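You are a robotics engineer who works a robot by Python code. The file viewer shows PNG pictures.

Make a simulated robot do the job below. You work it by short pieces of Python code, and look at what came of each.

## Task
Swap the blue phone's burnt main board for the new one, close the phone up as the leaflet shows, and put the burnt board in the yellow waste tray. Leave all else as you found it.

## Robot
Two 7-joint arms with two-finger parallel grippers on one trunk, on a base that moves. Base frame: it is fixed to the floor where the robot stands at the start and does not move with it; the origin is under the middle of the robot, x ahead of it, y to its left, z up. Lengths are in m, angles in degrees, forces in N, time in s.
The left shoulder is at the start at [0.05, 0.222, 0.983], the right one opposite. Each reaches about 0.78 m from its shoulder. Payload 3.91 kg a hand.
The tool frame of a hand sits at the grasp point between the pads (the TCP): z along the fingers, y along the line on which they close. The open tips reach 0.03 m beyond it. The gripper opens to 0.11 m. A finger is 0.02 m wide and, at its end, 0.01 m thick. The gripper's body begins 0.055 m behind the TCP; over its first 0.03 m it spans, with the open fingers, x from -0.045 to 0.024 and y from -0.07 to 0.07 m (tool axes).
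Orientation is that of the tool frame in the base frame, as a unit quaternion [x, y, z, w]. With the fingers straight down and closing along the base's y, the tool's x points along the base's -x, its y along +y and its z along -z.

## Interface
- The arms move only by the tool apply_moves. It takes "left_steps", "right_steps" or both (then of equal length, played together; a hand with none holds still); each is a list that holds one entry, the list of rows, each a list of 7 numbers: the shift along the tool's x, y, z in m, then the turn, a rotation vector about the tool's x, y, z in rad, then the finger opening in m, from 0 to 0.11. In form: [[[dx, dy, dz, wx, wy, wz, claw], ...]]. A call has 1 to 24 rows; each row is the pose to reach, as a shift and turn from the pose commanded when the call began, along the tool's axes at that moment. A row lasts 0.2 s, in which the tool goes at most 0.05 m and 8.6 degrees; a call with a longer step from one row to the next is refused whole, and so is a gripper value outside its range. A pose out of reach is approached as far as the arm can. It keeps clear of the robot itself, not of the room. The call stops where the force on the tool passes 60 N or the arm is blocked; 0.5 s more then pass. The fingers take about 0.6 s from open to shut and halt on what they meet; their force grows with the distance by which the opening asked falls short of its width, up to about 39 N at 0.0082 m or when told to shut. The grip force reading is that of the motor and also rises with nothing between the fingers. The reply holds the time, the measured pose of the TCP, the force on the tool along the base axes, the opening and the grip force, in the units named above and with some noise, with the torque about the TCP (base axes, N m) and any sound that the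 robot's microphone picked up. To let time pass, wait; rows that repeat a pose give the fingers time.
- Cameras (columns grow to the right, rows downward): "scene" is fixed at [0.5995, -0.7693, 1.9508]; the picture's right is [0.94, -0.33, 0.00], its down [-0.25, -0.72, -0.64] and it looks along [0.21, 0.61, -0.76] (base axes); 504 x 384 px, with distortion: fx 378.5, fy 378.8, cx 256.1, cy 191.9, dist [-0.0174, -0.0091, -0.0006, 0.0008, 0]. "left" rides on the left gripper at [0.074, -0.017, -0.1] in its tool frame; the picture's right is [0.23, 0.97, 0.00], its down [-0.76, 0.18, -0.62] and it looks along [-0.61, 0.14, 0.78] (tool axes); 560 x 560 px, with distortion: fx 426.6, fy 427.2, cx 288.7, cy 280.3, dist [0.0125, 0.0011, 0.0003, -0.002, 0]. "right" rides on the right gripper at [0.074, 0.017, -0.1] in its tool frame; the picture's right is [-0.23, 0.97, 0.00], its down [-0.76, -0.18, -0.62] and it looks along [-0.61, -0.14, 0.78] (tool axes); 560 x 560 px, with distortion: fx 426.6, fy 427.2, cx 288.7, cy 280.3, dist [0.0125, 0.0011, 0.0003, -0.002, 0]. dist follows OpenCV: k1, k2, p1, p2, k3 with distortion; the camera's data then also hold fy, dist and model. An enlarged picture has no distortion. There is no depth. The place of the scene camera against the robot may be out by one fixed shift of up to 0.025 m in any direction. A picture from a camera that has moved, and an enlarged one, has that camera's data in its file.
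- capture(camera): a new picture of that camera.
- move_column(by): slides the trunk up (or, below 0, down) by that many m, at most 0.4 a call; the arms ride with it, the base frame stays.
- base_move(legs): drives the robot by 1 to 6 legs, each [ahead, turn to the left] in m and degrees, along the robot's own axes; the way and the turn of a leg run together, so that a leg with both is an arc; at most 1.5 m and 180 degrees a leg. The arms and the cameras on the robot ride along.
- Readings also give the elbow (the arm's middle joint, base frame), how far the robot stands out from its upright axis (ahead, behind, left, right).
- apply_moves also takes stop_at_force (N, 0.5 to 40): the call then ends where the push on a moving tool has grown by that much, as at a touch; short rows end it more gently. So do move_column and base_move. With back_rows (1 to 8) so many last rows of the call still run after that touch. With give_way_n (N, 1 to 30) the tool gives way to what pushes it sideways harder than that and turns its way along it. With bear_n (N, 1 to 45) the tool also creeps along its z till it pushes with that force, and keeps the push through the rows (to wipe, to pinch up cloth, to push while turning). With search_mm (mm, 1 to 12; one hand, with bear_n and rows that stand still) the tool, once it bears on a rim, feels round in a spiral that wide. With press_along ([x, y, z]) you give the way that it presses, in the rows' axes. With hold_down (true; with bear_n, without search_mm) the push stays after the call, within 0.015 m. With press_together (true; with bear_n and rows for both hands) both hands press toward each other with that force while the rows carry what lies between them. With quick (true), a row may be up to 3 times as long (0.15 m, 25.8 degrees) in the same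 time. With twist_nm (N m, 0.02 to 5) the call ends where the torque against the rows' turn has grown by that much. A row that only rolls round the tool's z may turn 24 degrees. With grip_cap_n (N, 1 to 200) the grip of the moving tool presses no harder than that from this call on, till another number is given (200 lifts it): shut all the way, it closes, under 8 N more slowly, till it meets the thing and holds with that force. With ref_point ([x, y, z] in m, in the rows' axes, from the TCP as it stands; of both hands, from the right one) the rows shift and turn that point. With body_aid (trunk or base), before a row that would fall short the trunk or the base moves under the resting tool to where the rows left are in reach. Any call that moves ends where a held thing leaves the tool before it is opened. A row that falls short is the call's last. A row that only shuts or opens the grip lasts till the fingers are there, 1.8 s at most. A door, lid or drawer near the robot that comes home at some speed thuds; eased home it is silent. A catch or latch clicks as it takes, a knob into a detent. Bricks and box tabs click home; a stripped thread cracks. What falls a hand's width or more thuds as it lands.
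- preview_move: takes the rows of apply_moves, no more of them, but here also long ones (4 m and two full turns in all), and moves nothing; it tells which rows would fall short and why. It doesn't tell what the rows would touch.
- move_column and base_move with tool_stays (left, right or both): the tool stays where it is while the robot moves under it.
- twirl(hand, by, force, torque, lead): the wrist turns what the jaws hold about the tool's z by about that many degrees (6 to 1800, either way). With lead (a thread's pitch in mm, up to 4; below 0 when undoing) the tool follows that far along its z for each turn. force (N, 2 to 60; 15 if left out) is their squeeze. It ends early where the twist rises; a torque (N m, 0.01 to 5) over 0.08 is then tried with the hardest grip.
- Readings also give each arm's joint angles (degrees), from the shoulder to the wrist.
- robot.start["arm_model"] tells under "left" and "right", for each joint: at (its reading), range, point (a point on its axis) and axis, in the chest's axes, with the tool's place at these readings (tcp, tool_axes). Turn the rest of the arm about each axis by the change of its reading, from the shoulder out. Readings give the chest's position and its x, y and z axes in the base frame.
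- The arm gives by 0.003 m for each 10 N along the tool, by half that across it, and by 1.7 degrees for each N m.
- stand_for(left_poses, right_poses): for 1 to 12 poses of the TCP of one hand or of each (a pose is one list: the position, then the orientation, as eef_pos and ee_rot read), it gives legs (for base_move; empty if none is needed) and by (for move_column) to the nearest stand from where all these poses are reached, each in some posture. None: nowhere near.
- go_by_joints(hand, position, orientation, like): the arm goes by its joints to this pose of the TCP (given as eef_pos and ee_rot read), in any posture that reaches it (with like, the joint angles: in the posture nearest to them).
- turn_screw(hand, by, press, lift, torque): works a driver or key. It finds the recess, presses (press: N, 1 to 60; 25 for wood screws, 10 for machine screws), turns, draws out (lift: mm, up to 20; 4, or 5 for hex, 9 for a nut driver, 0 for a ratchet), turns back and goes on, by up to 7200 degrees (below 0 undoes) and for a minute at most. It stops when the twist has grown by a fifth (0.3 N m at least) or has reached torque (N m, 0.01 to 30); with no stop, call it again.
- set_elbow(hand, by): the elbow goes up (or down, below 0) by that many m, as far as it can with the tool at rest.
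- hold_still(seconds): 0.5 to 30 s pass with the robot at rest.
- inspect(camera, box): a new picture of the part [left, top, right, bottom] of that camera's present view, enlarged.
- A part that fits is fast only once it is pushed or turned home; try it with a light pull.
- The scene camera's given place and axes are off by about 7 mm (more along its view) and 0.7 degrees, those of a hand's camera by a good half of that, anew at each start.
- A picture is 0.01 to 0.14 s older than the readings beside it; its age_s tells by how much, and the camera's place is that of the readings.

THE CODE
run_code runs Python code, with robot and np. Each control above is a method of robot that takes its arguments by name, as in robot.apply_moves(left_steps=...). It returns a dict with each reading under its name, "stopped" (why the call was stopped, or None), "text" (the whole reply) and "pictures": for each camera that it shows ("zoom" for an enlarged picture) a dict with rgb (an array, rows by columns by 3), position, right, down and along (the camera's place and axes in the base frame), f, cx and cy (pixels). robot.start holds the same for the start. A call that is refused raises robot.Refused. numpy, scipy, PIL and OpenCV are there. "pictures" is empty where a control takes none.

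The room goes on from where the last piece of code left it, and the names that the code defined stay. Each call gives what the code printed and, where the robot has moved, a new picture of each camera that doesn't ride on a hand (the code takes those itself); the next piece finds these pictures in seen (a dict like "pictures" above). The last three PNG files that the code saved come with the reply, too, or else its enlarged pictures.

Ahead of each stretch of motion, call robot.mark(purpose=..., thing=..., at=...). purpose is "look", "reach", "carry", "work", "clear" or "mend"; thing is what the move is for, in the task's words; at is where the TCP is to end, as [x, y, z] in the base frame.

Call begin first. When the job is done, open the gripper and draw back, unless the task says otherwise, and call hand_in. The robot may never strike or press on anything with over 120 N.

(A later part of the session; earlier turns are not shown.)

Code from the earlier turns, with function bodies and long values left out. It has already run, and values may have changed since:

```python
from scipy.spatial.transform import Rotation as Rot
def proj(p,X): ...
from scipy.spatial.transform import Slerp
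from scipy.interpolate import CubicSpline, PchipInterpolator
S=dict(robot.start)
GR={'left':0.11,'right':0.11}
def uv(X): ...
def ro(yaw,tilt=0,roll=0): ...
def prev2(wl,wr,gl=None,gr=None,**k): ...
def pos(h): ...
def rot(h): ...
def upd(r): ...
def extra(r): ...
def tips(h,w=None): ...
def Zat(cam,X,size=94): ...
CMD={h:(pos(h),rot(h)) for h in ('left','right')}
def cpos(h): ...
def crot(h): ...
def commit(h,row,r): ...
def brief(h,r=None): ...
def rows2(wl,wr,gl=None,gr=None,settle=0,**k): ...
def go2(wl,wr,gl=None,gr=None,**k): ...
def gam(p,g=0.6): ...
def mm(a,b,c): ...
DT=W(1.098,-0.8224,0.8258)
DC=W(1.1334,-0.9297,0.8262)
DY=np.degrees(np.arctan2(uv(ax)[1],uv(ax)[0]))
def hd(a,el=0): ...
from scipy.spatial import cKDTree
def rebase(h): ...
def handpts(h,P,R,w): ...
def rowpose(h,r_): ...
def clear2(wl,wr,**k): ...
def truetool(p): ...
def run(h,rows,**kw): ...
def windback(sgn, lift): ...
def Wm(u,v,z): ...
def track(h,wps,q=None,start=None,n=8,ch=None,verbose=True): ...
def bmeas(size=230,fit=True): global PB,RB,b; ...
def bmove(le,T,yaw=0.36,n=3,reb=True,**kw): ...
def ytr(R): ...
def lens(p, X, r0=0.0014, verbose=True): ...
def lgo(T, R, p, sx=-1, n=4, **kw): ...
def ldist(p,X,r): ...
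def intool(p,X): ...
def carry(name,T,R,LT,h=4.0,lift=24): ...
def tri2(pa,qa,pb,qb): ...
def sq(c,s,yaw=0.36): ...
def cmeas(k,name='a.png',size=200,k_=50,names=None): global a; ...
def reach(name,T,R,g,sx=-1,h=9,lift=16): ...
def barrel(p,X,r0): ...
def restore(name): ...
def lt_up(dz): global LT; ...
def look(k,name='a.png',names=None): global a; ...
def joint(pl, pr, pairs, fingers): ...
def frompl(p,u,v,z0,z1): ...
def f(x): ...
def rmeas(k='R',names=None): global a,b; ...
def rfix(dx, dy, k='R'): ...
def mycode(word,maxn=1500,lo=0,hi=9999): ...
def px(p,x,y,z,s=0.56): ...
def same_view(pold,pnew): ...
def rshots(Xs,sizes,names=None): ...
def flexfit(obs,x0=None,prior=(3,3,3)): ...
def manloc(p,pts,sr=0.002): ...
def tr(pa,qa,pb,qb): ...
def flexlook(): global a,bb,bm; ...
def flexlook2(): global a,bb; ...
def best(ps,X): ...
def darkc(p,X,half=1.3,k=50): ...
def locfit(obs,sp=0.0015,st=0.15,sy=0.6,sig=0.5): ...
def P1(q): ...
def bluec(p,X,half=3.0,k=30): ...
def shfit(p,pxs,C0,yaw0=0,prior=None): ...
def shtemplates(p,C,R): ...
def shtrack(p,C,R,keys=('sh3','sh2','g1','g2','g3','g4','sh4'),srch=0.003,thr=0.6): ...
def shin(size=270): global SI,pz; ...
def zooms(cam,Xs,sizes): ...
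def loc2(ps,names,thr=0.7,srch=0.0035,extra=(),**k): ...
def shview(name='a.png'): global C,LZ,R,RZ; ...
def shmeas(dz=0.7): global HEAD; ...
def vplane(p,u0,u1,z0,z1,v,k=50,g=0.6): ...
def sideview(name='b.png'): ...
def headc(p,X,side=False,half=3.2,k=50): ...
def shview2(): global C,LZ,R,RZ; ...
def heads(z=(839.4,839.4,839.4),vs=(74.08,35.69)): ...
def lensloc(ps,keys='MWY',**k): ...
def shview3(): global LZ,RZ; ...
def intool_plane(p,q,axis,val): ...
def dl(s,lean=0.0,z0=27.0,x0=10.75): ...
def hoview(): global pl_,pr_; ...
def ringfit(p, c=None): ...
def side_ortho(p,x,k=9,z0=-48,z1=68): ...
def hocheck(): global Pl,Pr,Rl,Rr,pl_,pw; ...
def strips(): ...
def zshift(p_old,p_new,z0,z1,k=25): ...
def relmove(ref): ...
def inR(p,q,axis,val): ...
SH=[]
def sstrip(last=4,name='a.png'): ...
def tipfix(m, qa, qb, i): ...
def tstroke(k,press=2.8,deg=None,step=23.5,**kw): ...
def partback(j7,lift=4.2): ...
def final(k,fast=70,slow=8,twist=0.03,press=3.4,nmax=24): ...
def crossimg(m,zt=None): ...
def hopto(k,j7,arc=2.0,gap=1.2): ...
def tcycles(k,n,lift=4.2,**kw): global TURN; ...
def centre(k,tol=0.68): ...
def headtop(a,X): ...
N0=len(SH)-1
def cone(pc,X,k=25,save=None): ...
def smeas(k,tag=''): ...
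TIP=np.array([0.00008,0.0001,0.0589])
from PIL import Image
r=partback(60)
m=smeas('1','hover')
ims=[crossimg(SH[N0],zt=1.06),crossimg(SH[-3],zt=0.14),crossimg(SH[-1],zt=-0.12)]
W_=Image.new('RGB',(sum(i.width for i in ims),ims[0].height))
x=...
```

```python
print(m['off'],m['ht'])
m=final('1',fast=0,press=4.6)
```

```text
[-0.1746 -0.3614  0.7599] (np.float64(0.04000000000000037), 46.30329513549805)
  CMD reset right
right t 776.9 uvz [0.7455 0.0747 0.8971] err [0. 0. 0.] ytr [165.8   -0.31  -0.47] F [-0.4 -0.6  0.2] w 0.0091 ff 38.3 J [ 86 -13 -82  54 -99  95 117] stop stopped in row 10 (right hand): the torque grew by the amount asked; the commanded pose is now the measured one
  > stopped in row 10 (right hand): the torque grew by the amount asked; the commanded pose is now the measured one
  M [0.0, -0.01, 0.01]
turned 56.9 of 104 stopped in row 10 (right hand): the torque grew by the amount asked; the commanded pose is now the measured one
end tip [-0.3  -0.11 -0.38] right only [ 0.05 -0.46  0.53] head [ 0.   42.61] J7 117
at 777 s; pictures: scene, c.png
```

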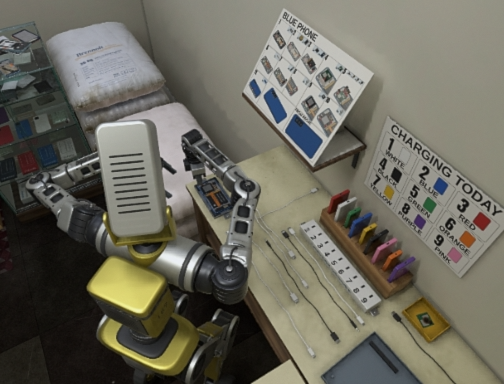

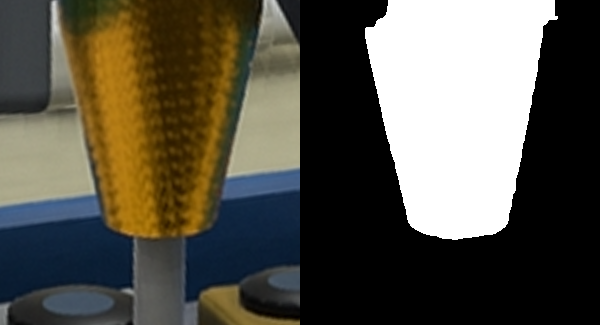

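```python
import linecache
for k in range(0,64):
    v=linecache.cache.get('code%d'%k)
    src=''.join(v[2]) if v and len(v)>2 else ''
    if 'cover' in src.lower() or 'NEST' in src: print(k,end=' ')
print()
for nm in ['COVER_PUT','COVER_GRASP','NEST']:
    x=globals().get(nm); 
    def d_(y):
        if isinstance(y,Rot): return ('R',ytr(y).tolist())
        if isinstance(y,np.ndarray) and y.shape==(3,): return ('uv',(uv(y)*1000).round(1).tolist())
        return str(y)[:300]
    print(nm,[d_(y) for y in (x.values() if isinstance(x,dict) else x)] if isinstance(x,(tuple,list,dict)) else d_(x))
print({k:(v if not isinstance(v,(dict,)) else '..') for k,v in S.items() if k not in('pictures','text')})
```

```text
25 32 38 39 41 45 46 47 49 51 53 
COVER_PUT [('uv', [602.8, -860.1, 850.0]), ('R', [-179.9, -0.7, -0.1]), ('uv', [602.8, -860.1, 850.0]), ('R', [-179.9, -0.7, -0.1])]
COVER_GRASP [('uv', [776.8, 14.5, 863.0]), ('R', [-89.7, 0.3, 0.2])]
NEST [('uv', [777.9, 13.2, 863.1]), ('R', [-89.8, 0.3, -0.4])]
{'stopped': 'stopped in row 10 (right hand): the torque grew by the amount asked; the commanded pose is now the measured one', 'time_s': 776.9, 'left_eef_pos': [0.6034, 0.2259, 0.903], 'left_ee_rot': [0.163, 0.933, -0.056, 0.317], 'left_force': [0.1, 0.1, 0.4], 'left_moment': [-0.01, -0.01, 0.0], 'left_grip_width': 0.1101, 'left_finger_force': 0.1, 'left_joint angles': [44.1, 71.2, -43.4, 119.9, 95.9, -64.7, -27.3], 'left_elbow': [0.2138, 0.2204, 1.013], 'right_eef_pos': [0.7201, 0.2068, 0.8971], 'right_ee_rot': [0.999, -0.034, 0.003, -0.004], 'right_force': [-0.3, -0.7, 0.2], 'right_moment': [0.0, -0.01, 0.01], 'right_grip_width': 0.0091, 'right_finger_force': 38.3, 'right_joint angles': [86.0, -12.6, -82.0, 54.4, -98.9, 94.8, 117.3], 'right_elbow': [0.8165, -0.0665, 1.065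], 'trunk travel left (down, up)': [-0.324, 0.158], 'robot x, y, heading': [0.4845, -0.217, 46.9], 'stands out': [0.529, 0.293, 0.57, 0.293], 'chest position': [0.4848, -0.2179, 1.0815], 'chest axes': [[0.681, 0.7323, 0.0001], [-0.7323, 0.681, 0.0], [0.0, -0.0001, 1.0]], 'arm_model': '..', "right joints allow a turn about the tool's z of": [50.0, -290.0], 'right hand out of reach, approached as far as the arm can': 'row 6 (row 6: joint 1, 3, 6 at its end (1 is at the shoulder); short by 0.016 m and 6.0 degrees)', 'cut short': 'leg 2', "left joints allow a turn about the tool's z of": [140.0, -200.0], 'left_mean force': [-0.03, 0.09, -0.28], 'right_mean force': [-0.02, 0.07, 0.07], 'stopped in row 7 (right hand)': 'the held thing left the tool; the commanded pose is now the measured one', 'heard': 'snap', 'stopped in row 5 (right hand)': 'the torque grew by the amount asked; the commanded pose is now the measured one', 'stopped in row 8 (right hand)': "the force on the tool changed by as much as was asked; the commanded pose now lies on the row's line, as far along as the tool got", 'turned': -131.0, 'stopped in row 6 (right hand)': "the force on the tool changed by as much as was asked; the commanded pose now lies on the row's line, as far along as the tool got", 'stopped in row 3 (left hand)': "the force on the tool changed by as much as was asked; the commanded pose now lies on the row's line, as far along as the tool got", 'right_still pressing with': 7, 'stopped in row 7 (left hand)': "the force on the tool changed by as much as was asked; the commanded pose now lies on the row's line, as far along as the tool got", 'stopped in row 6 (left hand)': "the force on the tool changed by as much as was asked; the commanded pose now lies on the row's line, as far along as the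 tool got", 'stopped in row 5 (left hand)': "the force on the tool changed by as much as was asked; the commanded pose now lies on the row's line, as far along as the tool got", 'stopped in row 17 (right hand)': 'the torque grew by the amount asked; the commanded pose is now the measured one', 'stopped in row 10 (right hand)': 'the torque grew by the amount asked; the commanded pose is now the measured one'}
at 777 s; pictures: none, as the robot has not moved
```

```python
rebase('left'); rebase('right')
FL=Rot.from_euler('z',180,degrees=True)
hL=-40; AL=hL+90
CB=Wm(805,-75,952)     # point of the driver's axis on the left tool's z axis (s=11 mm)
RLH=ro(hL,90); PLH=CB-RLH.apply([0,0,0.0265])
RH1=ro(hL-90); PH1=CB-mm(0,0,11)-RH1.apply(TIP)
RL2=RLH*Rot.from_euler('z',-90,degrees=True)
print('cap dir',uv(RL2.apply([-1,0,0])),hd(AL)@RL2.apply([-1,0,0]))
def dgr(T,a,s,pitch,roll,d,yaw):
    R=ro(yaw,pitch,roll); Rr=ro(yaw,0,roll)
    corner=T+a*s+d*Rr.apply([0,0,1]); return corner-R.apply([0.0096,0,0.0295]),R*FL
T2=CB-hd(AL)*0.011
for roll in (15,25,35):
    PG2,RG2=dgr(T2,hd(AL),0.080,37,roll,0.0045,AL)
    print(roll,uv(RG2.apply([0,0,1])).round(2),[round(cKDTree(handpts('right',PG2,RG2,0.022)).query(handpts('left',PLH,RL2,w))[0].min(),3) for w in (0.002,0.02)])
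PG2,RG2=dgr(T2,hd(AL),0.080,37,20,0.0045,AL)
PD_,RD_=dgr(DT,(DC-DT)/np.linalg.norm(DC-DT),0.080,37,10,0.0045,DY)
print(DY)
track('left',[(Wm(680,50,945),ro(-35,75)),(PLH-RLH.apply([0,0,0.025]),RLH),(PLH,RLH),(PLH,RL2),(PLH-RLH.apply([0,0,0.06]),RL2)])
qs=track('right',[(pos('right')+mm(0,0,30),ro(175)),(PH1,RH1),(PH1+mm(0,0,60),RH1),(PG2,RG2),(Wm(900,-330,985),ro(10,25,15)*FL),(Wm(980,-600,965),ro(-45,22,10)*FL),(PD_+mm(-20,25,45),RD_),(PD_,RD_),(PD_+mm(-20,25,45),RD_),(Wm(850,-830,930),ro(-220)),(Wm(603,-860,900),ro(-180)),(Wm(603,-860,850),ro(-180))])
```

```text
cap dir [0.6428 0.766  0.    ] 1.0000000000000002
15 [ 0.23  0.59 -0.77] [np.float64(0.028), np.float64(0.026)]
25 [ 0.13  0.68 -0.72] [np.float64(0.034), np.float64(0.027)]
35 [ 0.04  0.76 -0.65] [np.float64(0.035), np.float64(0.028)]
-71.74144400760207
left [0.68  0.05  0.945] J [ 24  65 -32 121 121 -37 -55] err 0.0 elb [0.24 0.16 0.97] wr [0.53 0.16 0.99]
left [ 0.766 -0.042  0.952] J [ 31  40 -43 115 113 -30 -57] err 0.0 elb [0.34 0.13 0.89] wr [0.62 0.08 0.95]
left [ 0.785 -0.058  0.952] J [ 34  37 -47 113 108 -28 -54] err 0.0 elb [0.37 0.13 0.88] wr [0.64 0.06 0.95]
left [ 0.785 -0.058  0.952] J [ 48  44 -64 113 132 -17  19] err 0.0 elb [0.37 0.17 0.93] wr [0.64 0.06 0.95]
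left [ 0.739 -0.019  0.952] J [ 38  53 -53 117 139 -25  13] err 0.0 elb [0.31 0.17 0.94] wr [0.59 0.1  0.95]
right [0.745 0.075 0.927] J [ 89 -13 -80  53 -97  98 107] err 0.0 elb [ 0.79 -0.21  1.08] wr [0.75 0.07 1.12]
right [ 0.805 -0.075  1.   ] J [ 92  18 -72  92 -87 108  62] err 0.0 elb [ 0.89 -0.34  1.1 ] wr [ 0.8  -0.08  1.19]
right [ 0.805 -0.075  1.06 ] J [100  16 -71  87 -81 112  60] err 0.0 elb [ 0.88 -0.33  1.14] wr [ 0.8  -0.08  1.25]
right [ 0.849 -0.035  0.975] J [  80   35  -72  112 -118   72   70] err 0.0 elb [ 0.91 -0.42  1.04] wr [ 0.82 -0.16  1.12]
right [ 0.9   -0.33   0.985] J [ 81  88 -62 140 -98  84  83] err 0.0 elb [ 0.81 -0.67  1.09] wr [ 0.83 -0.39  1.15]
right [ 0.98  -0.6    0.965] J [  78  119  -71  120 -102   83   87] err 0.0 elb [ 0.67 -0.74  1.11] wr [ 0.91 -0.57  1.14]
right [ 1.096 -0.865  0.896] J [  73  102  -88   59 -114   58   81] err 0.0 elb [ 0.76 -0.71  1.09] wr [ 1.03 -0.76  1.04]
right [ 1.116 -0.89   0.851] J [  70   91  -97   39 -100   47   73] err 0.0 elb [ 0.8  -0.68  1.07] wr [ 1.05 -0.79  1.  ]
right [ 1.096 -0.865  0.896] J [  72  102  -88   59 -114   58   81] err 0.0 elb [ 0.76 -0.71  1.09] wr [ 1.03 -0.76  1.04]
right [ 0.85 -0.83  0.93] J [ 77 138 -85  87 -80  87  26] err 0.0 elb [ 0.58 -0.74  1.13] wr [ 0.85 -0.83  1.12]
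right [ 0.603 -0.86   0.9  ] J [  22  144 -139   99   14   42 -102] err 0.355 elb [ 0.64 -0.66  1.29] wr [ 0.6  -0.86  1.09]
right [ 0.603 -0.86   0.85 ] J [  29  139 -142   98   15   35 -103] err 0.0 elb [ 0.64 -0.68  1.27] wr [ 0.6  -0.86  1.04]
at 777 s; pictures: none, as the robot has not moved
```

```python
c=cpos('right')
wr=[(c+mm(0,0,5),crot('right'),0.004),(c+mm(0,0,22),ro(168),0.015),(Wm(775,5,975),ro(200)),(PH1,RH1)]
wl=[(cpos('left')+mm(0,-4,12),ro(-30,45)),(Wm(685,45,945),ro(-35,76)),(PLH-RLH.apply([0,0,0.020]),RLH)]
clear2(wl,wr,gl=0.016); pv=prev2(wl,wr,gl=0.016)
a_,b_=rows2(wl,wr,0.016)
for ra in a_:
    Pl,Rl=rowpose('left',ra); H_=handpts('left',Pl,Rl,ra[6]); Hu=np.array([uv(x) for x in H_]); m=(Hu[:,0]>0.70)&(Hu[:,1]<0.14)
    print(round(Hu[m,2].min(),3) if m.any() else None,end=' ')
print(GR, [round(r[6],4) for r in b_][:3])
```

```text
[(0.074, 0.88), (0.07, 0.891), (0.059, 0.9), (0.053, 0.894), (0.052, 0.888), (0.053, 0.88), (0.05, 0.874), (0.042, 0.87), (0.03, 0.866), (0.016, 0.862), (0.01, 0.86)]
11 every row is in reach
None None None 0.924 0.917 0.924 0.93 0.933 0.931 0.929 0.86 {'left': 0.10999999999999999, 'right': 0.0} [0.0, 0.0, 0.0]
at 777 s; pictures: scene
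```

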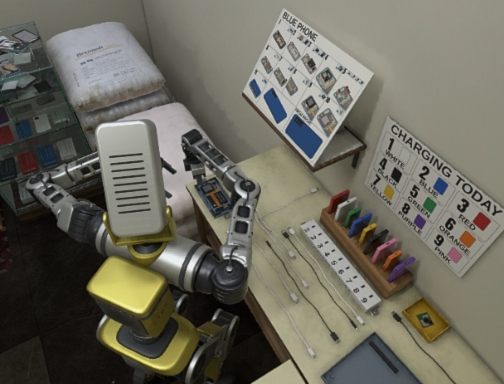

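```python
CB=Wm(805,-75,960); PLH=CB-RLH.apply([0,0,0.0265]); PH1=CB-mm(0,0,11)-RH1.apply(TIP)
wr=[(c+mm(0,0,5),crot('right'),0.004),(c+mm(0,0,22),ro(168),0.015),(Wm(775,5,980),ro(200)),(PH1,RH1)]
wl=[(cpos('left')+mm(0,-4,12),ro(-30,45)),(Wm(685,45,952),ro(-35,76)),(PLH-RLH.apply([0,0,0.020]),RLH)]
pv=prev2(wl,wr,gl=0.016)
if 'every row is in reach' in pv['text']:
    robot.mark(purpose='carry',thing='screwdriver, to re-grip it for laying it back',at=[float(x) for x in PH1])
    go2(wl,wr,gl=0.016,settle=1)
    def sv(p,name,g=0.7): Image.fromarray(gam(p,g)['rgb']).resize((1000,1000),Image.BICUBIC).save(name)
    pl_=Zat('left',CB,160); pr_=Zat('right',CB,160); sv(pl_,'a.png'); sv(pr_,'b.png')
    Pl,Rl=truetool(pl_); Pr,Rr=truetool(pr_)
    print('kin',(Rl.inv().apply(Pr+Rr.apply(TIP)-Pl)*1000).round(1))
    print('tip in left pic',((proj(pl_,Pr+Rr.apply(TIP))+.5)/.56).round(), 'left tips in right pic',[((proj(pr_,x)+.5)/.56).round().tolist() for x in tips('left')])
```

```text
11 every row is in reach
left t 779.6 uvz [ 0.7709 -0.0448  0.9601] err [1.5 0.3 0.1] ytr [-39.83  89.97   0.22] F [ 0.5 -0.2 -0.2] w 0.016 ff 0.1 J [ 34  41 -46 115 113 -28 -56] stop None
right t 779.6 uvz [ 0.8061 -0.0746  1.0084] err [1.3 0.4 0.5] ytr [-130.08    0.48   -0.04] F [ 0.3 -0.6 -0.2] w 0.0091 ff 38.5 J [100  19 -81  91 -80 102  60] stop None
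kin [10.6 -0.8 46.3]
tip in left pic [551. 333.] left tips in right pic [[219.0, 340.0], [192.0, 489.0], [299.0, 578.0], [281.0, 738.0]]
at 780 s; pictures: scene, a.png, b.png
```

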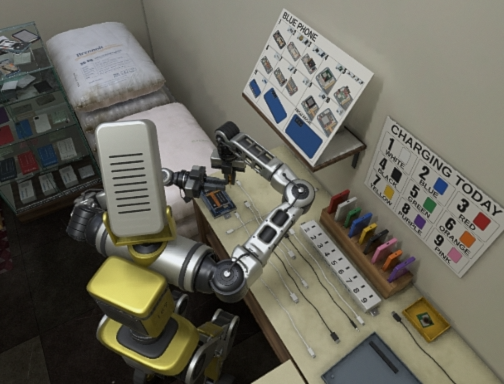

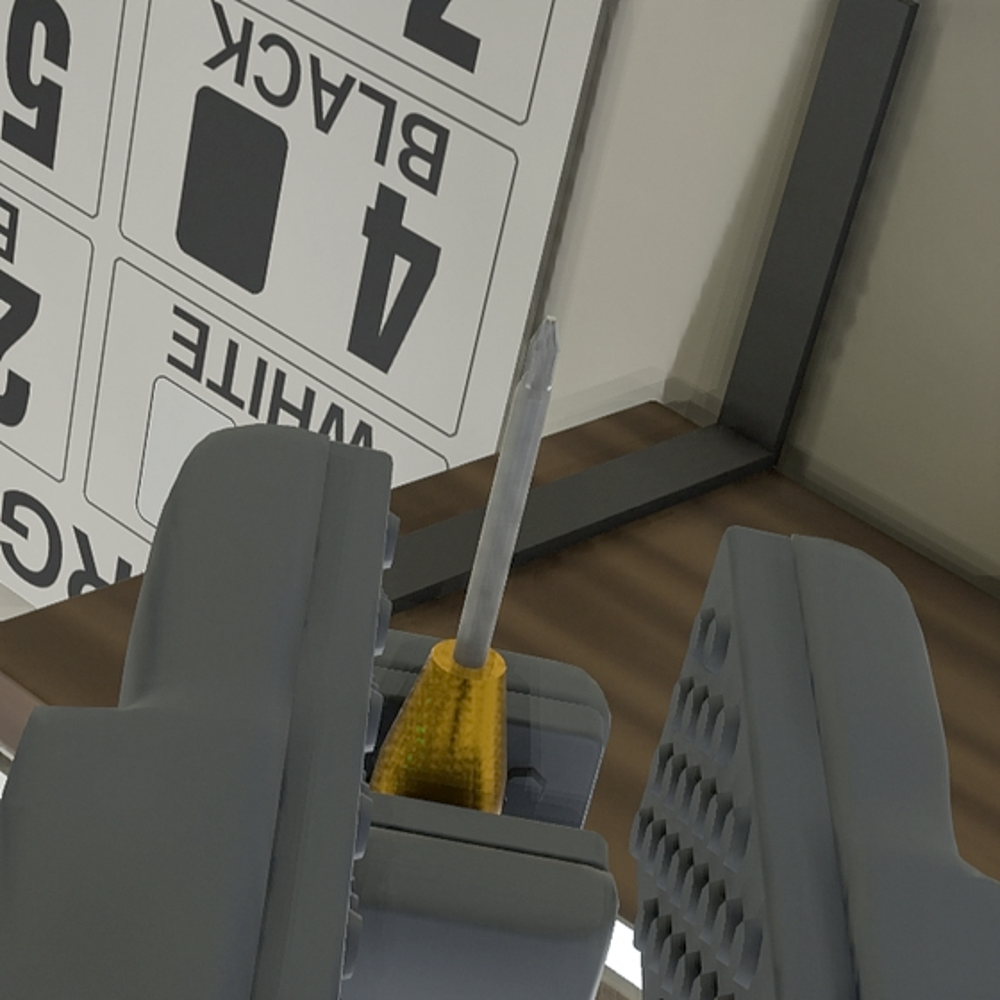

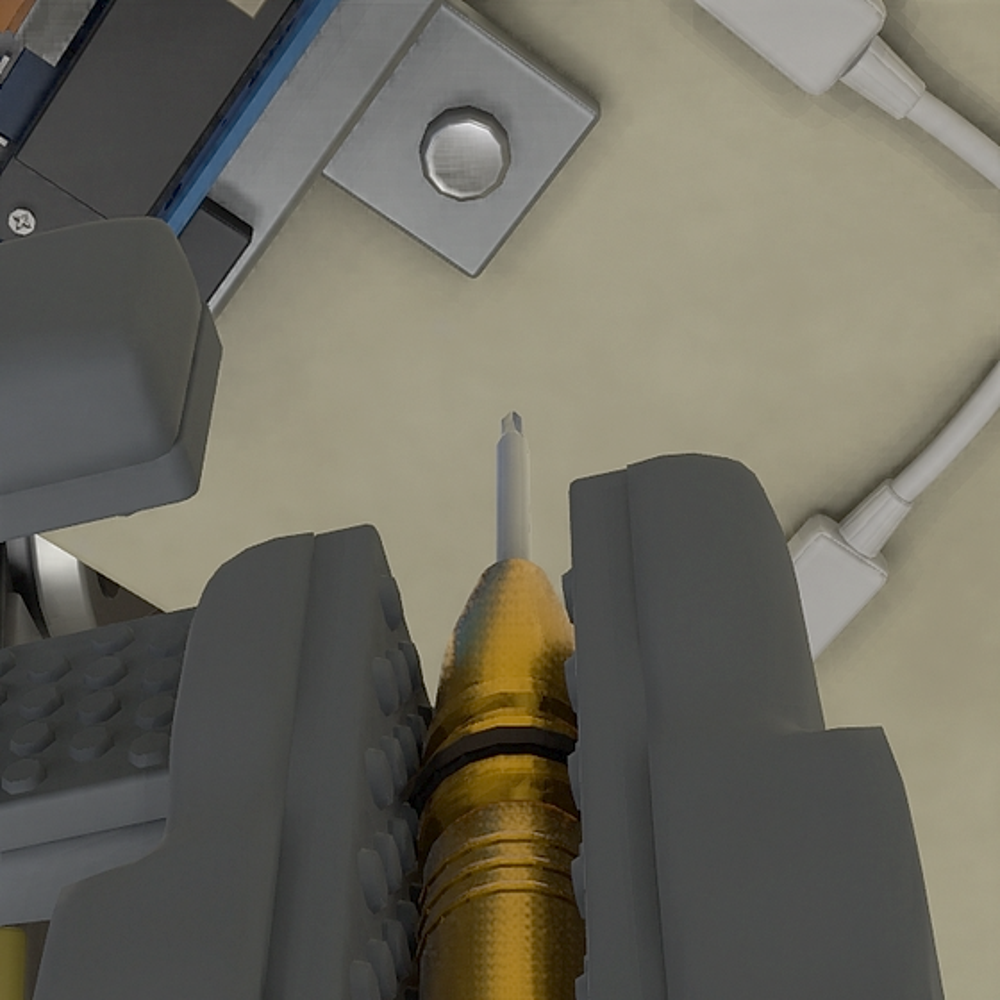

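```python
robot.mark(purpose='reach',thing='screwdriver blade',at=[float(x) for x in PLH])
d=np.array([0.0006,-0.0008,0.0200])
rows=[list(d*f)+[0,0,0,g] for f,g in ((0.35,0.015),(0.75,0.013),(1,0.011),(1,0.011))]
r=run('left',[[float(x) for x in r_] for r_ in rows])
pl_=Zat('left',CB,160); pr_=Zat('right',CB,160); sv(pl_,'a.png'); sv(pr_,'b.png')
Pl,Rl=truetool(pl_); Pr,Rr=truetool(pr_)
print('kin',(Rl.inv().apply(Pr+Rr.apply(TIP)-Pl)*1000).round(1))
print('tip in left pic',((proj(pl_,Pr+Rr.apply(TIP))+.5)/.56).round(), 'left tips in right pic',[((proj(pr_,x)+.5)/.56).round().tolist() for x in tips('left')])
```

```text
left t 781.0 uvz [ 0.7848 -0.0579  0.9597] err [0.6 0.7 0.3] ytr [-39.82  89.93   0.17] F [-0.1 -0.4 -0.3] w 0.0109 ff 0.0 J [ 37  38 -49 113 109 -26 -53] stop None
  M [-0.06, -0.02, 0.05]
kin [10.5  0.5 27.2]
tip in left pic [564. 319.] left tips in right pic [[525.0, 328.0], [529.0, 476.0], [570.0, 501.0], [578.0, 658.0]]
at 781 s; pictures: scene, a.png, b.png
```

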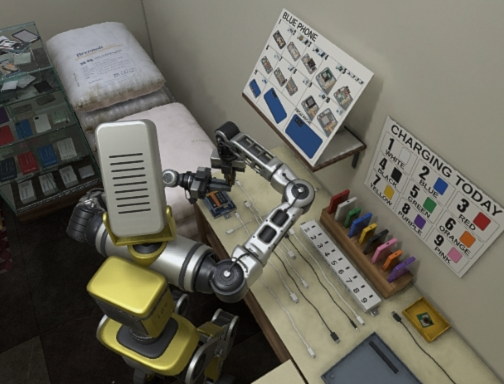

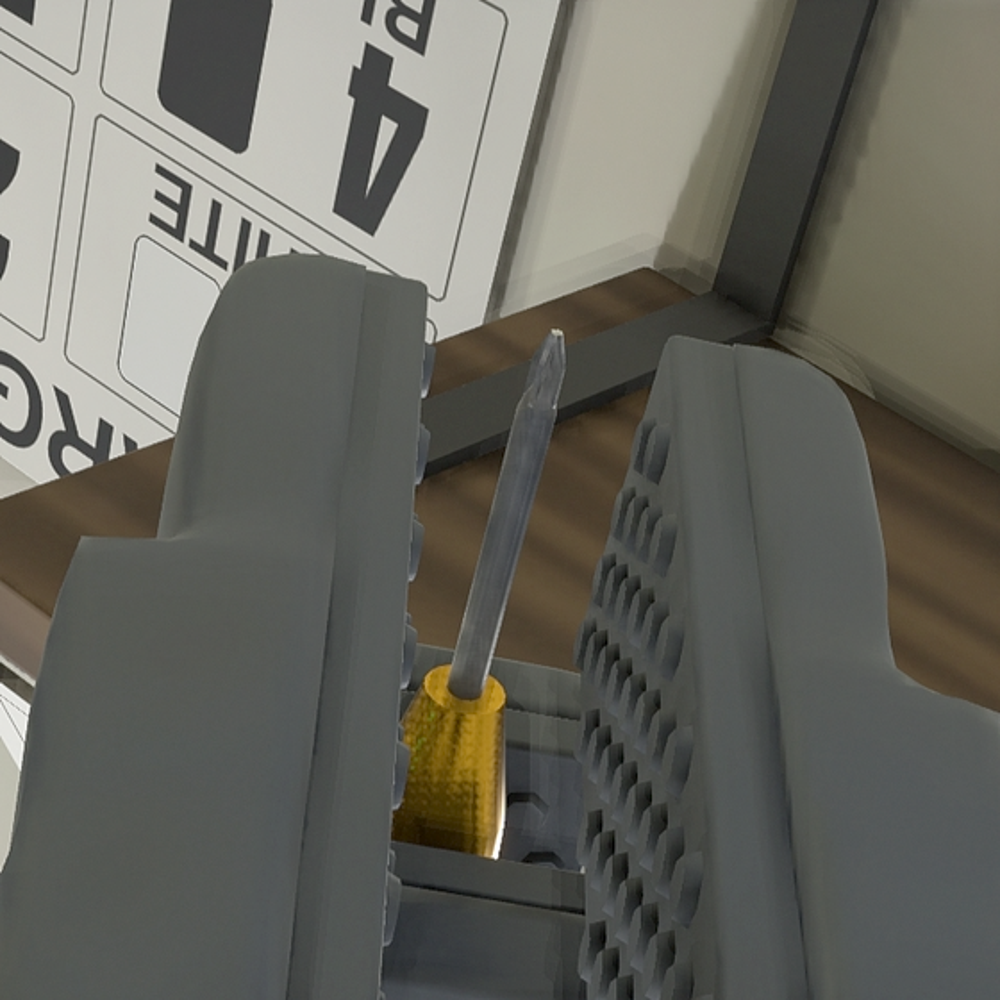

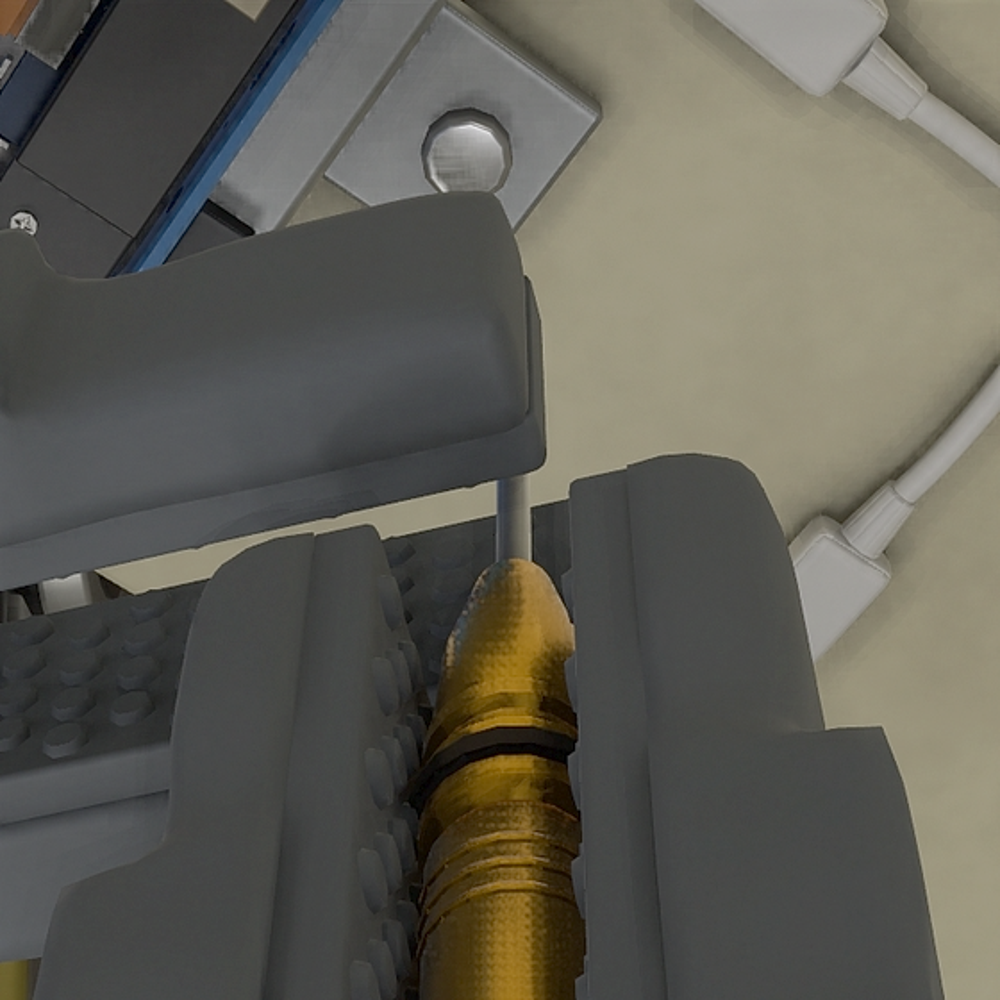

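```python
r=run('left',[[0,0,0,0,0,0,g] for g in (0.005,0.0,0.0,0.0)])
print(uv(S['right_force']),S['left_grip_width'])
pl_=Zat('left',CB,160); pr_=Zat('right',CB,160); sv(pl_,'a.png')
Pl,Rl=truetool(pl_); Pr,Rr=truetool(pr_)
DL0=dict(T=Rl.inv().apply(Pr+Rr.apply(TIP)-Pl),a=Rl.inv().apply(Rr.apply([0,0,-1])))
print((DL0['T']*1000).round(1),DL0['a'].round(3))
```

```text
left t 782.2 uvz [ 0.7848 -0.0577  0.9596] err [0.7 0.9 0.2] ytr [-39.77  89.91   0.07] F [ 0.   0.  -0.1] w 0.0008 ff 39.1 J [ 37  38 -49 113 109 -26 -53] stop None
  > left_mean force: [0.03, 0.21, 0.1]
  > right_mean force: [-0.21, -0.24, -0.26]
  M [-0.06, 0.0, 0.07]
[-1.0554 -0.2148 -0.5   ] 0.0008
[10.4  0.2 27.4] [-1.     0.01  -0.002]
at 782 s; pictures: scene, a.png
```

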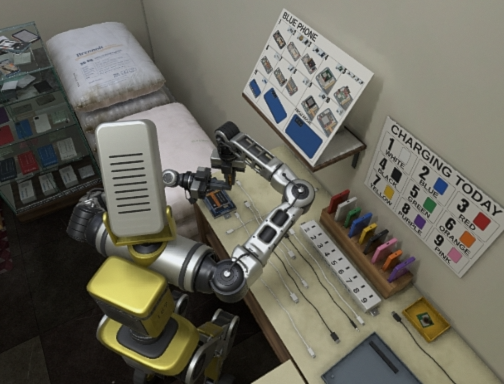

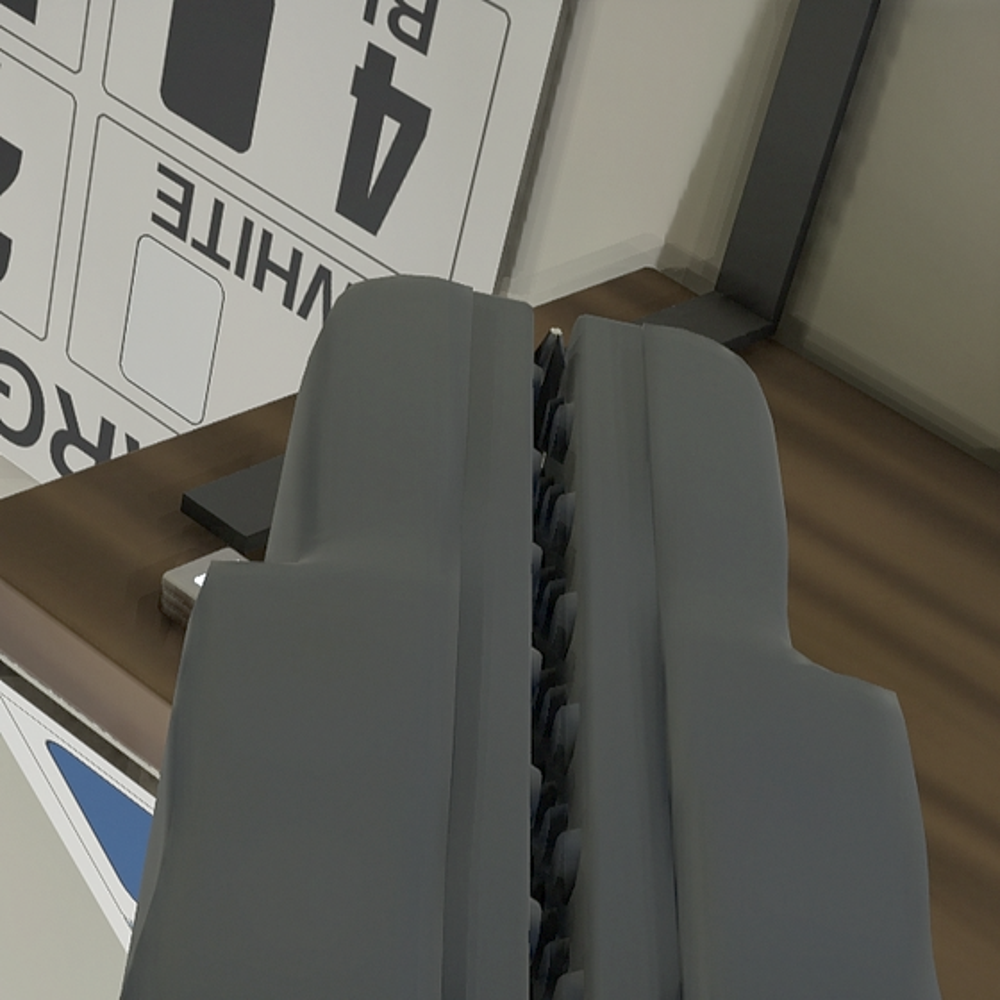

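```python
TL=np.array([0.0105,0,0.0263]); AXL=np.array([-1.0,0.005,0]); AXL/=np.linalg.norm(AXL)
def drvL(Pl,Rl,s): return Pl+Rl.apply(TL+np.outer(np.atleast_1d(s),AXL))
rebase('left'); 
PL0,RL0=CMD['left']; RL2=RL0*Rot.from_euler('z',-90,degrees=True)
T2=drvL(PL0,RL2,0)[0]; a2=RL2.apply(AXL); AL2=np.degrees(np.arctan2(uv(a2)[1],uv(a2)[0])); print(uv(T2),uv(a2),AL2)
PG2,RG2=dgr(T2,a2,0.080,37,20,0.0045,AL2); up2=-ro(AL2,0,20).apply([0,0,1])
p0,r0=CMD['right']
sl=Slerp([0,1],Rot.concatenate([r0,RG2]))
def mk(N=13):
    a=[];b=[]
    a+=[[0,0,0,0,0,0,0.0]]*2; b+=[[0,0,0,0,0,0,0.017],[0,0,-0.003,0,0,0,0.028]]
    w=np.ones(N); w[0]=0.5; w[-1]=0.5; s=np.cumsum(w)/w.sum()
    f=PchipInterpolator([0,0.2,0.6,1],np.array([p0+mm(0,0,3),p0+mm(6,5,17),0.5*(p0+PG2)+mm(8,2,24),PG2+up2*0.012]))
    for x in s:
        a.append([0,0,0,0,0,-np.pi/2*min(1,x/0.92),0.0])
        R=sl(np.clip((x-0.15)/0.85,0,1)); b.append(list(np.r_[r0.inv().apply(f(x)-p0),(r0.inv()*R).as_rotvec(),0.036 if x<0.8 else 0.030]))
    return [[float(x) for x in r] for r in a],[[float(x) for x in r] for r in b]
a_,b_=mk()
for ra,rb in zip(a_,b_):
    Pl,Rl=rowpose('left',ra); Pr,Rr=rowpose('right',rb); T=cKDTree(handpts('right',Pr,Rr,rb[6]))
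    D=drvL(Pl,Rl,np.arange(0,0.114,0.002)); HL=handpts('left',Pl,Rl,0.002)
    print(int(T.query(HL)[0].min()*1000),int(T.query(D)[0].min()*1000),(Rr.inv().apply(D[-1]-Pr)*1000).round().tolist(),end=' | ')
pv=robot.preview_move(left_steps=[a_],right_steps=[b_]); print(pv['text'][:300])
```

```text
[ 0.7983 -0.0826  0.9595] [ 0.6397  0.7686 -0.0037] 50.23124638355453
8 2 [1.0, -0.0, -53.0] | 11 4 [1.0, -0.0, -50.0] | 14 10 [7.0, -0.0, -46.0] | 20 17 [18.0, -1.0, -36.0] | 22 16 [29.0, -3.0, -28.0] | 23 15 [38.0, -5.0, -20.0] | 26 14 [44.0, -7.0, -9.0] | 30 13 [47.0, -9.0, 3.0] | 35 13 [46.0, -10.0, 16.0] | 39 13 [44.0, -9.0, 29.0] | 43 16 [38.0, -7.0, 42.0] | 46 19 [31.0, -4.0, 51.0] | 45 18 [21.0, -1.0, 59.0] | 42 17 [13.0, 1.0, 58.0] | 41 16 [11.0, 0.0, 55.0] | every row is in reach
at 782 s; pictures: scene
```

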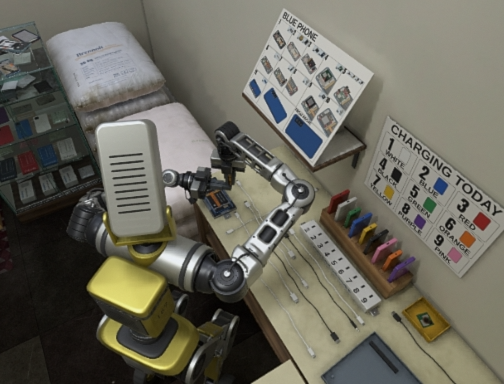

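```python
robot.mark(purpose='reach',thing='screwdriver handle, re-grip for laying it back',at=[float(x) for x in PG2])
a_+= [a_[-1]]; b_+=[b_[-1]]
r=upd(robot.apply_moves(left_steps=[a_],right_steps=[b_])); commit('left',a_[-1],r); commit('right',b_[-1],r); brief('left'); brief('right'); extra(r)
def hv():
    global pr_,pl_,Pl,Rl,Pr,Rr
    pr_=Zat('right',pos('right')+rot('right').apply([-0.02,0,0.02]),330); sv(pr_,'b.png'); pl_=Zat('left',pos('left')+rot('left').apply([-0.06,0,0.026]),200); sv(pl_,'a.png')
    Pl,Rl=truetool(pl_); Pr,Rr=truetool(pr_)
    for s in (0,0.0217,0.0452,0.08,0.111):
        X=drvL(Pl,Rl,s)[0]; print(s,(Rr.inv().apply(X-Pr)*1000).round(1),((proj(pr_,X)+.5)/.56).round())
    print('right tips in left pic',[((proj(pl_,x)+.5)/.56).round().tolist() for x in tips('right')])
hv()
```

```text
left t 785.8 uvz [ 0.7847 -0.0578  0.9574] err [-0.1 -0.2 -2.2] ytr [-99.21 149.53 -89.92] F [ 0.4 -0.5 -1.1] w 0.0008 ff 39.0 J [ 50  44 -66 114 133 -16  19] stop None
right t 785.8 uvz [ 0.8538 -0.0368  0.9949] err [1.  0.1 1. ] ytr [-129.5   -36.61  -19.73] F [-0.2  0.1  0.2] w 0.0303 ff 0.1 J [  93   36  -82  111 -110   66   72] stop None
0 [-80.6  -0.2 -10.2] [606. 999.]
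0.0217 [-63.2  -0.1   2.8] [575. 836.]
0.0452 [-44.4   0.   16.9] [543. 658.]
0.08 [-16.5   0.2  37.7] [494. 394.]
0.111 [ 8.3  0.3 56.2] [450. 156.]
right tips in left pic [[317.0, 479.0], [449.0, 415.0], [142.0, 721.0], [283.0, 663.0]]
at 786 s; pictures: scene, b.png, a.png
```

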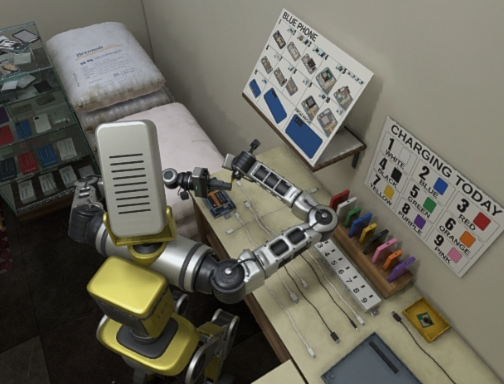

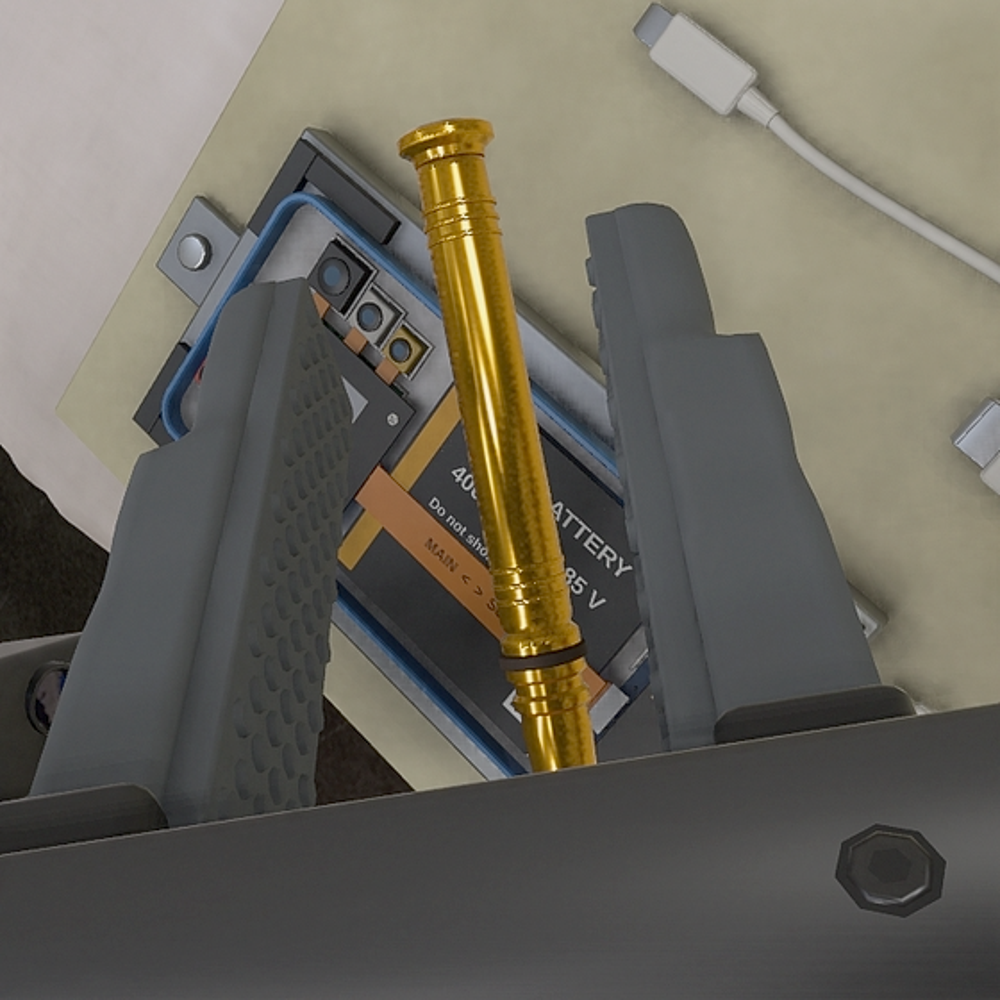

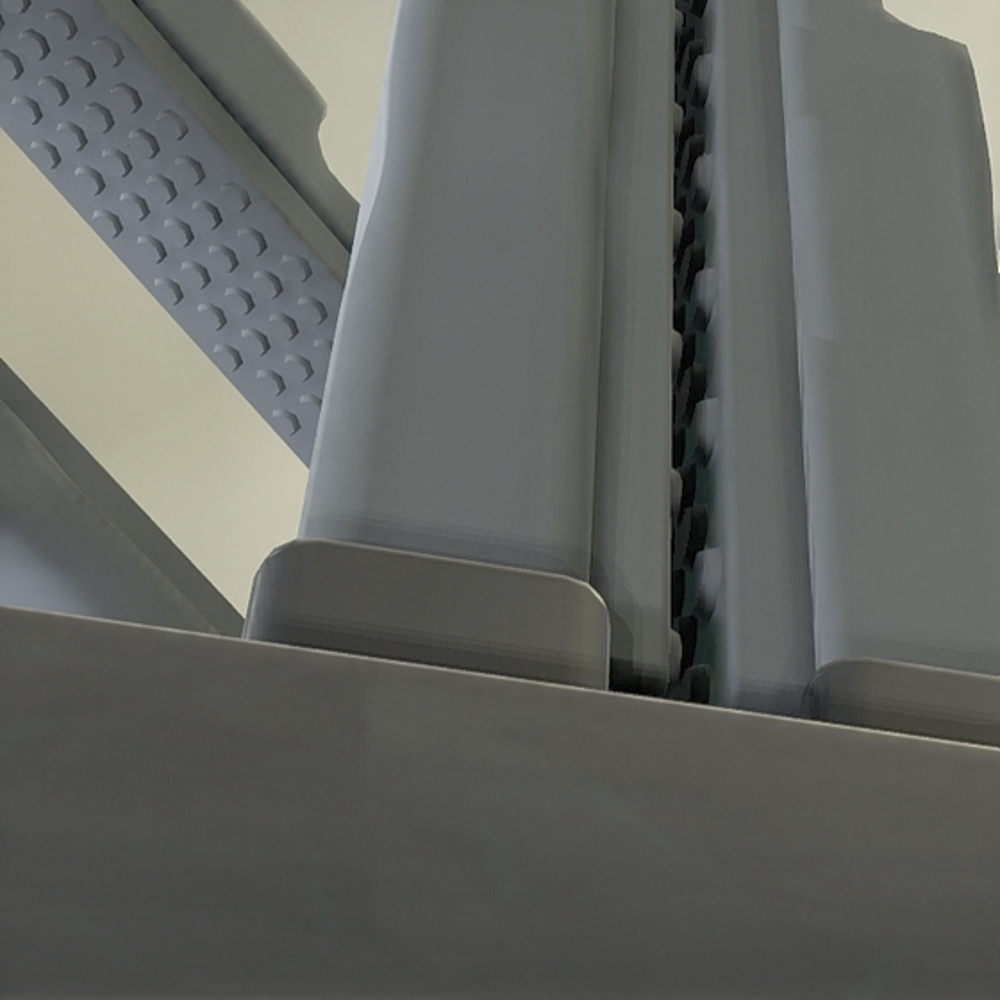

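```python
n_=np.array([-0.6,0,0.8]); d=n_*0.0150+np.array([0,0.0002,0])
rows=[list(d*f)+[0,0,0,g] for f,g in ((0.35,0.026),(0.75,0.021),(1,0.017),(1,0.017))]
r=run('right',[[float(x) for x in r_] for r_ in rows])
hv()
```

```text
right t 786.7 uvz [ 0.8486 -0.0327  0.9787] err [-0.3  1.  -1. ] ytr [-129.78  -36.63  -19.87] F [ 0.6 -0.8  0. ] w 0.0176 ff 0.0 J [  91   36  -83  112 -113   65   74] stop None
  M [0.04, -0.01, -0.02]
0 [-70.    0.9 -24.4] [ 610. 1064.]
0.0217 [-52.6   0.9 -11.3] [576. 883.]
0.0452 [-33.8   0.9   2.8] [538. 684.]
0.08 [-6.   0.9 23.6] [482. 389.]
0.111 [18.8  0.9 42.2] [432. 123.]
right tips in left pic [[450.0, 601.0], [596.0, 542.0], [356.0, 755.0], [509.0, 701.0]]
at 787 s; pictures: scene, b.png, a.png
```

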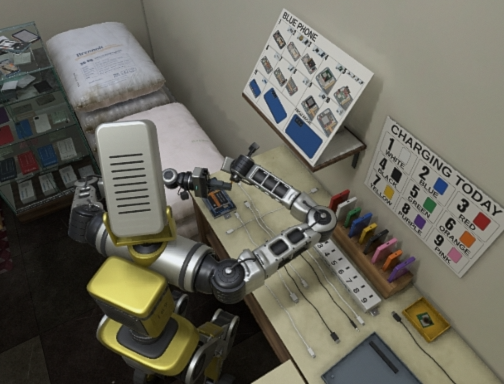

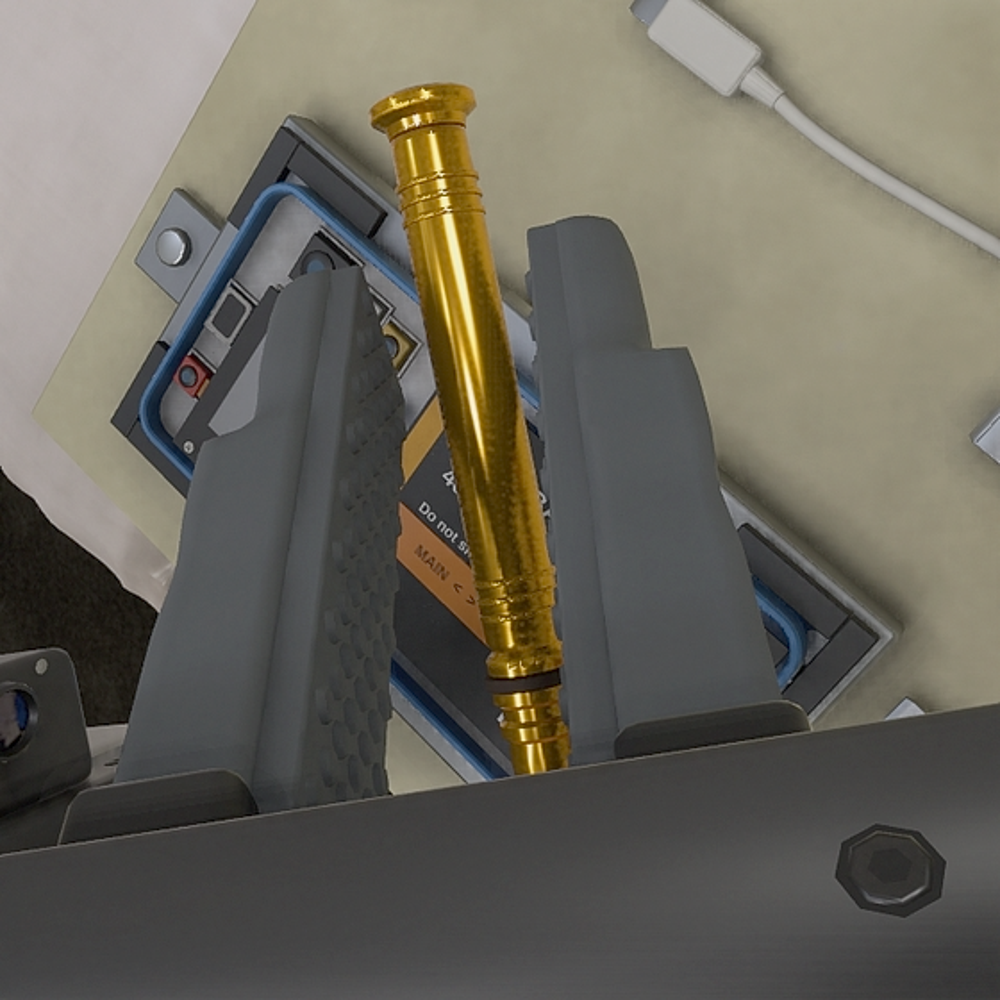

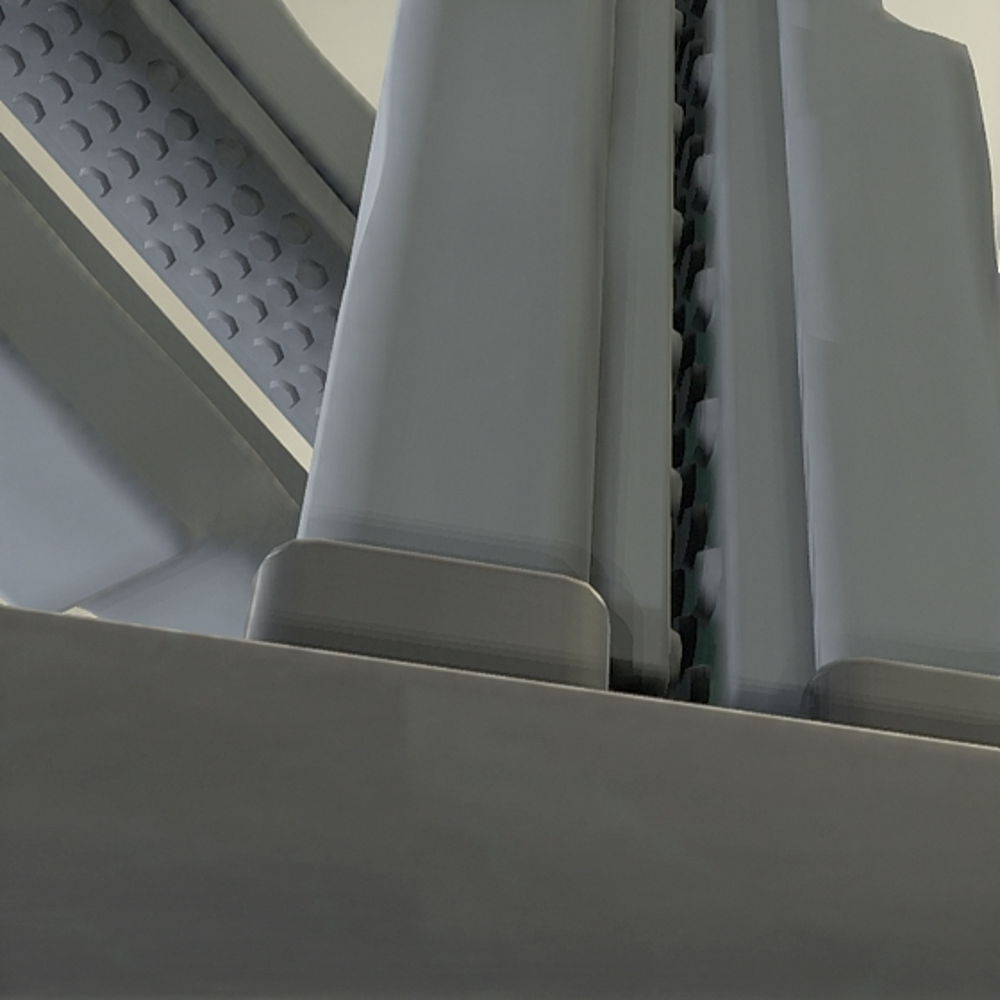

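```python
d=-n_*0.0015
rows=[list(d)+[0,0,0,g] for g in (0.014,0.0,0.0,0.0)]
r=run('right',[[float(x) for x in r_] for r_ in rows])
print(uv(S['left_force']))
hv()
```

```text
right t 787.6 uvz [ 0.8494 -0.0334  0.9793] err [ 0.1  0.6 -1.8] ytr [-129.76  -36.59  -19.68] F [ 0.8  0.4 -1. ] w 0.0082 ff 39.1 J [  91   36  -83  112 -113   65   74] stop None
  > left_mean force: [0.17, 0.21, 0.88]
  > right_mean force: [0.42, -0.38, -0.25]
  M [0.03, -0.01, 0.05]
[0.483  0.4204 1.3   ]
0 [-70.4  -0.2 -23.6] [ 601. 1061.]
0.0217 [-53.   -0.2 -10.6] [567. 880.]
0.0452 [-34.2  -0.2   3.5] [529. 683.]
0.08 [-6.3 -0.2 24.3] [473. 390.]
0.111 [18.5 -0.2 42.9] [423. 125.]
right tips in left pic [[427.0, 623.0], [573.0, 565.0], [379.0, 702.0], [529.0, 646.0]]
at 788 s; pictures: scene, b.png, a.png
```

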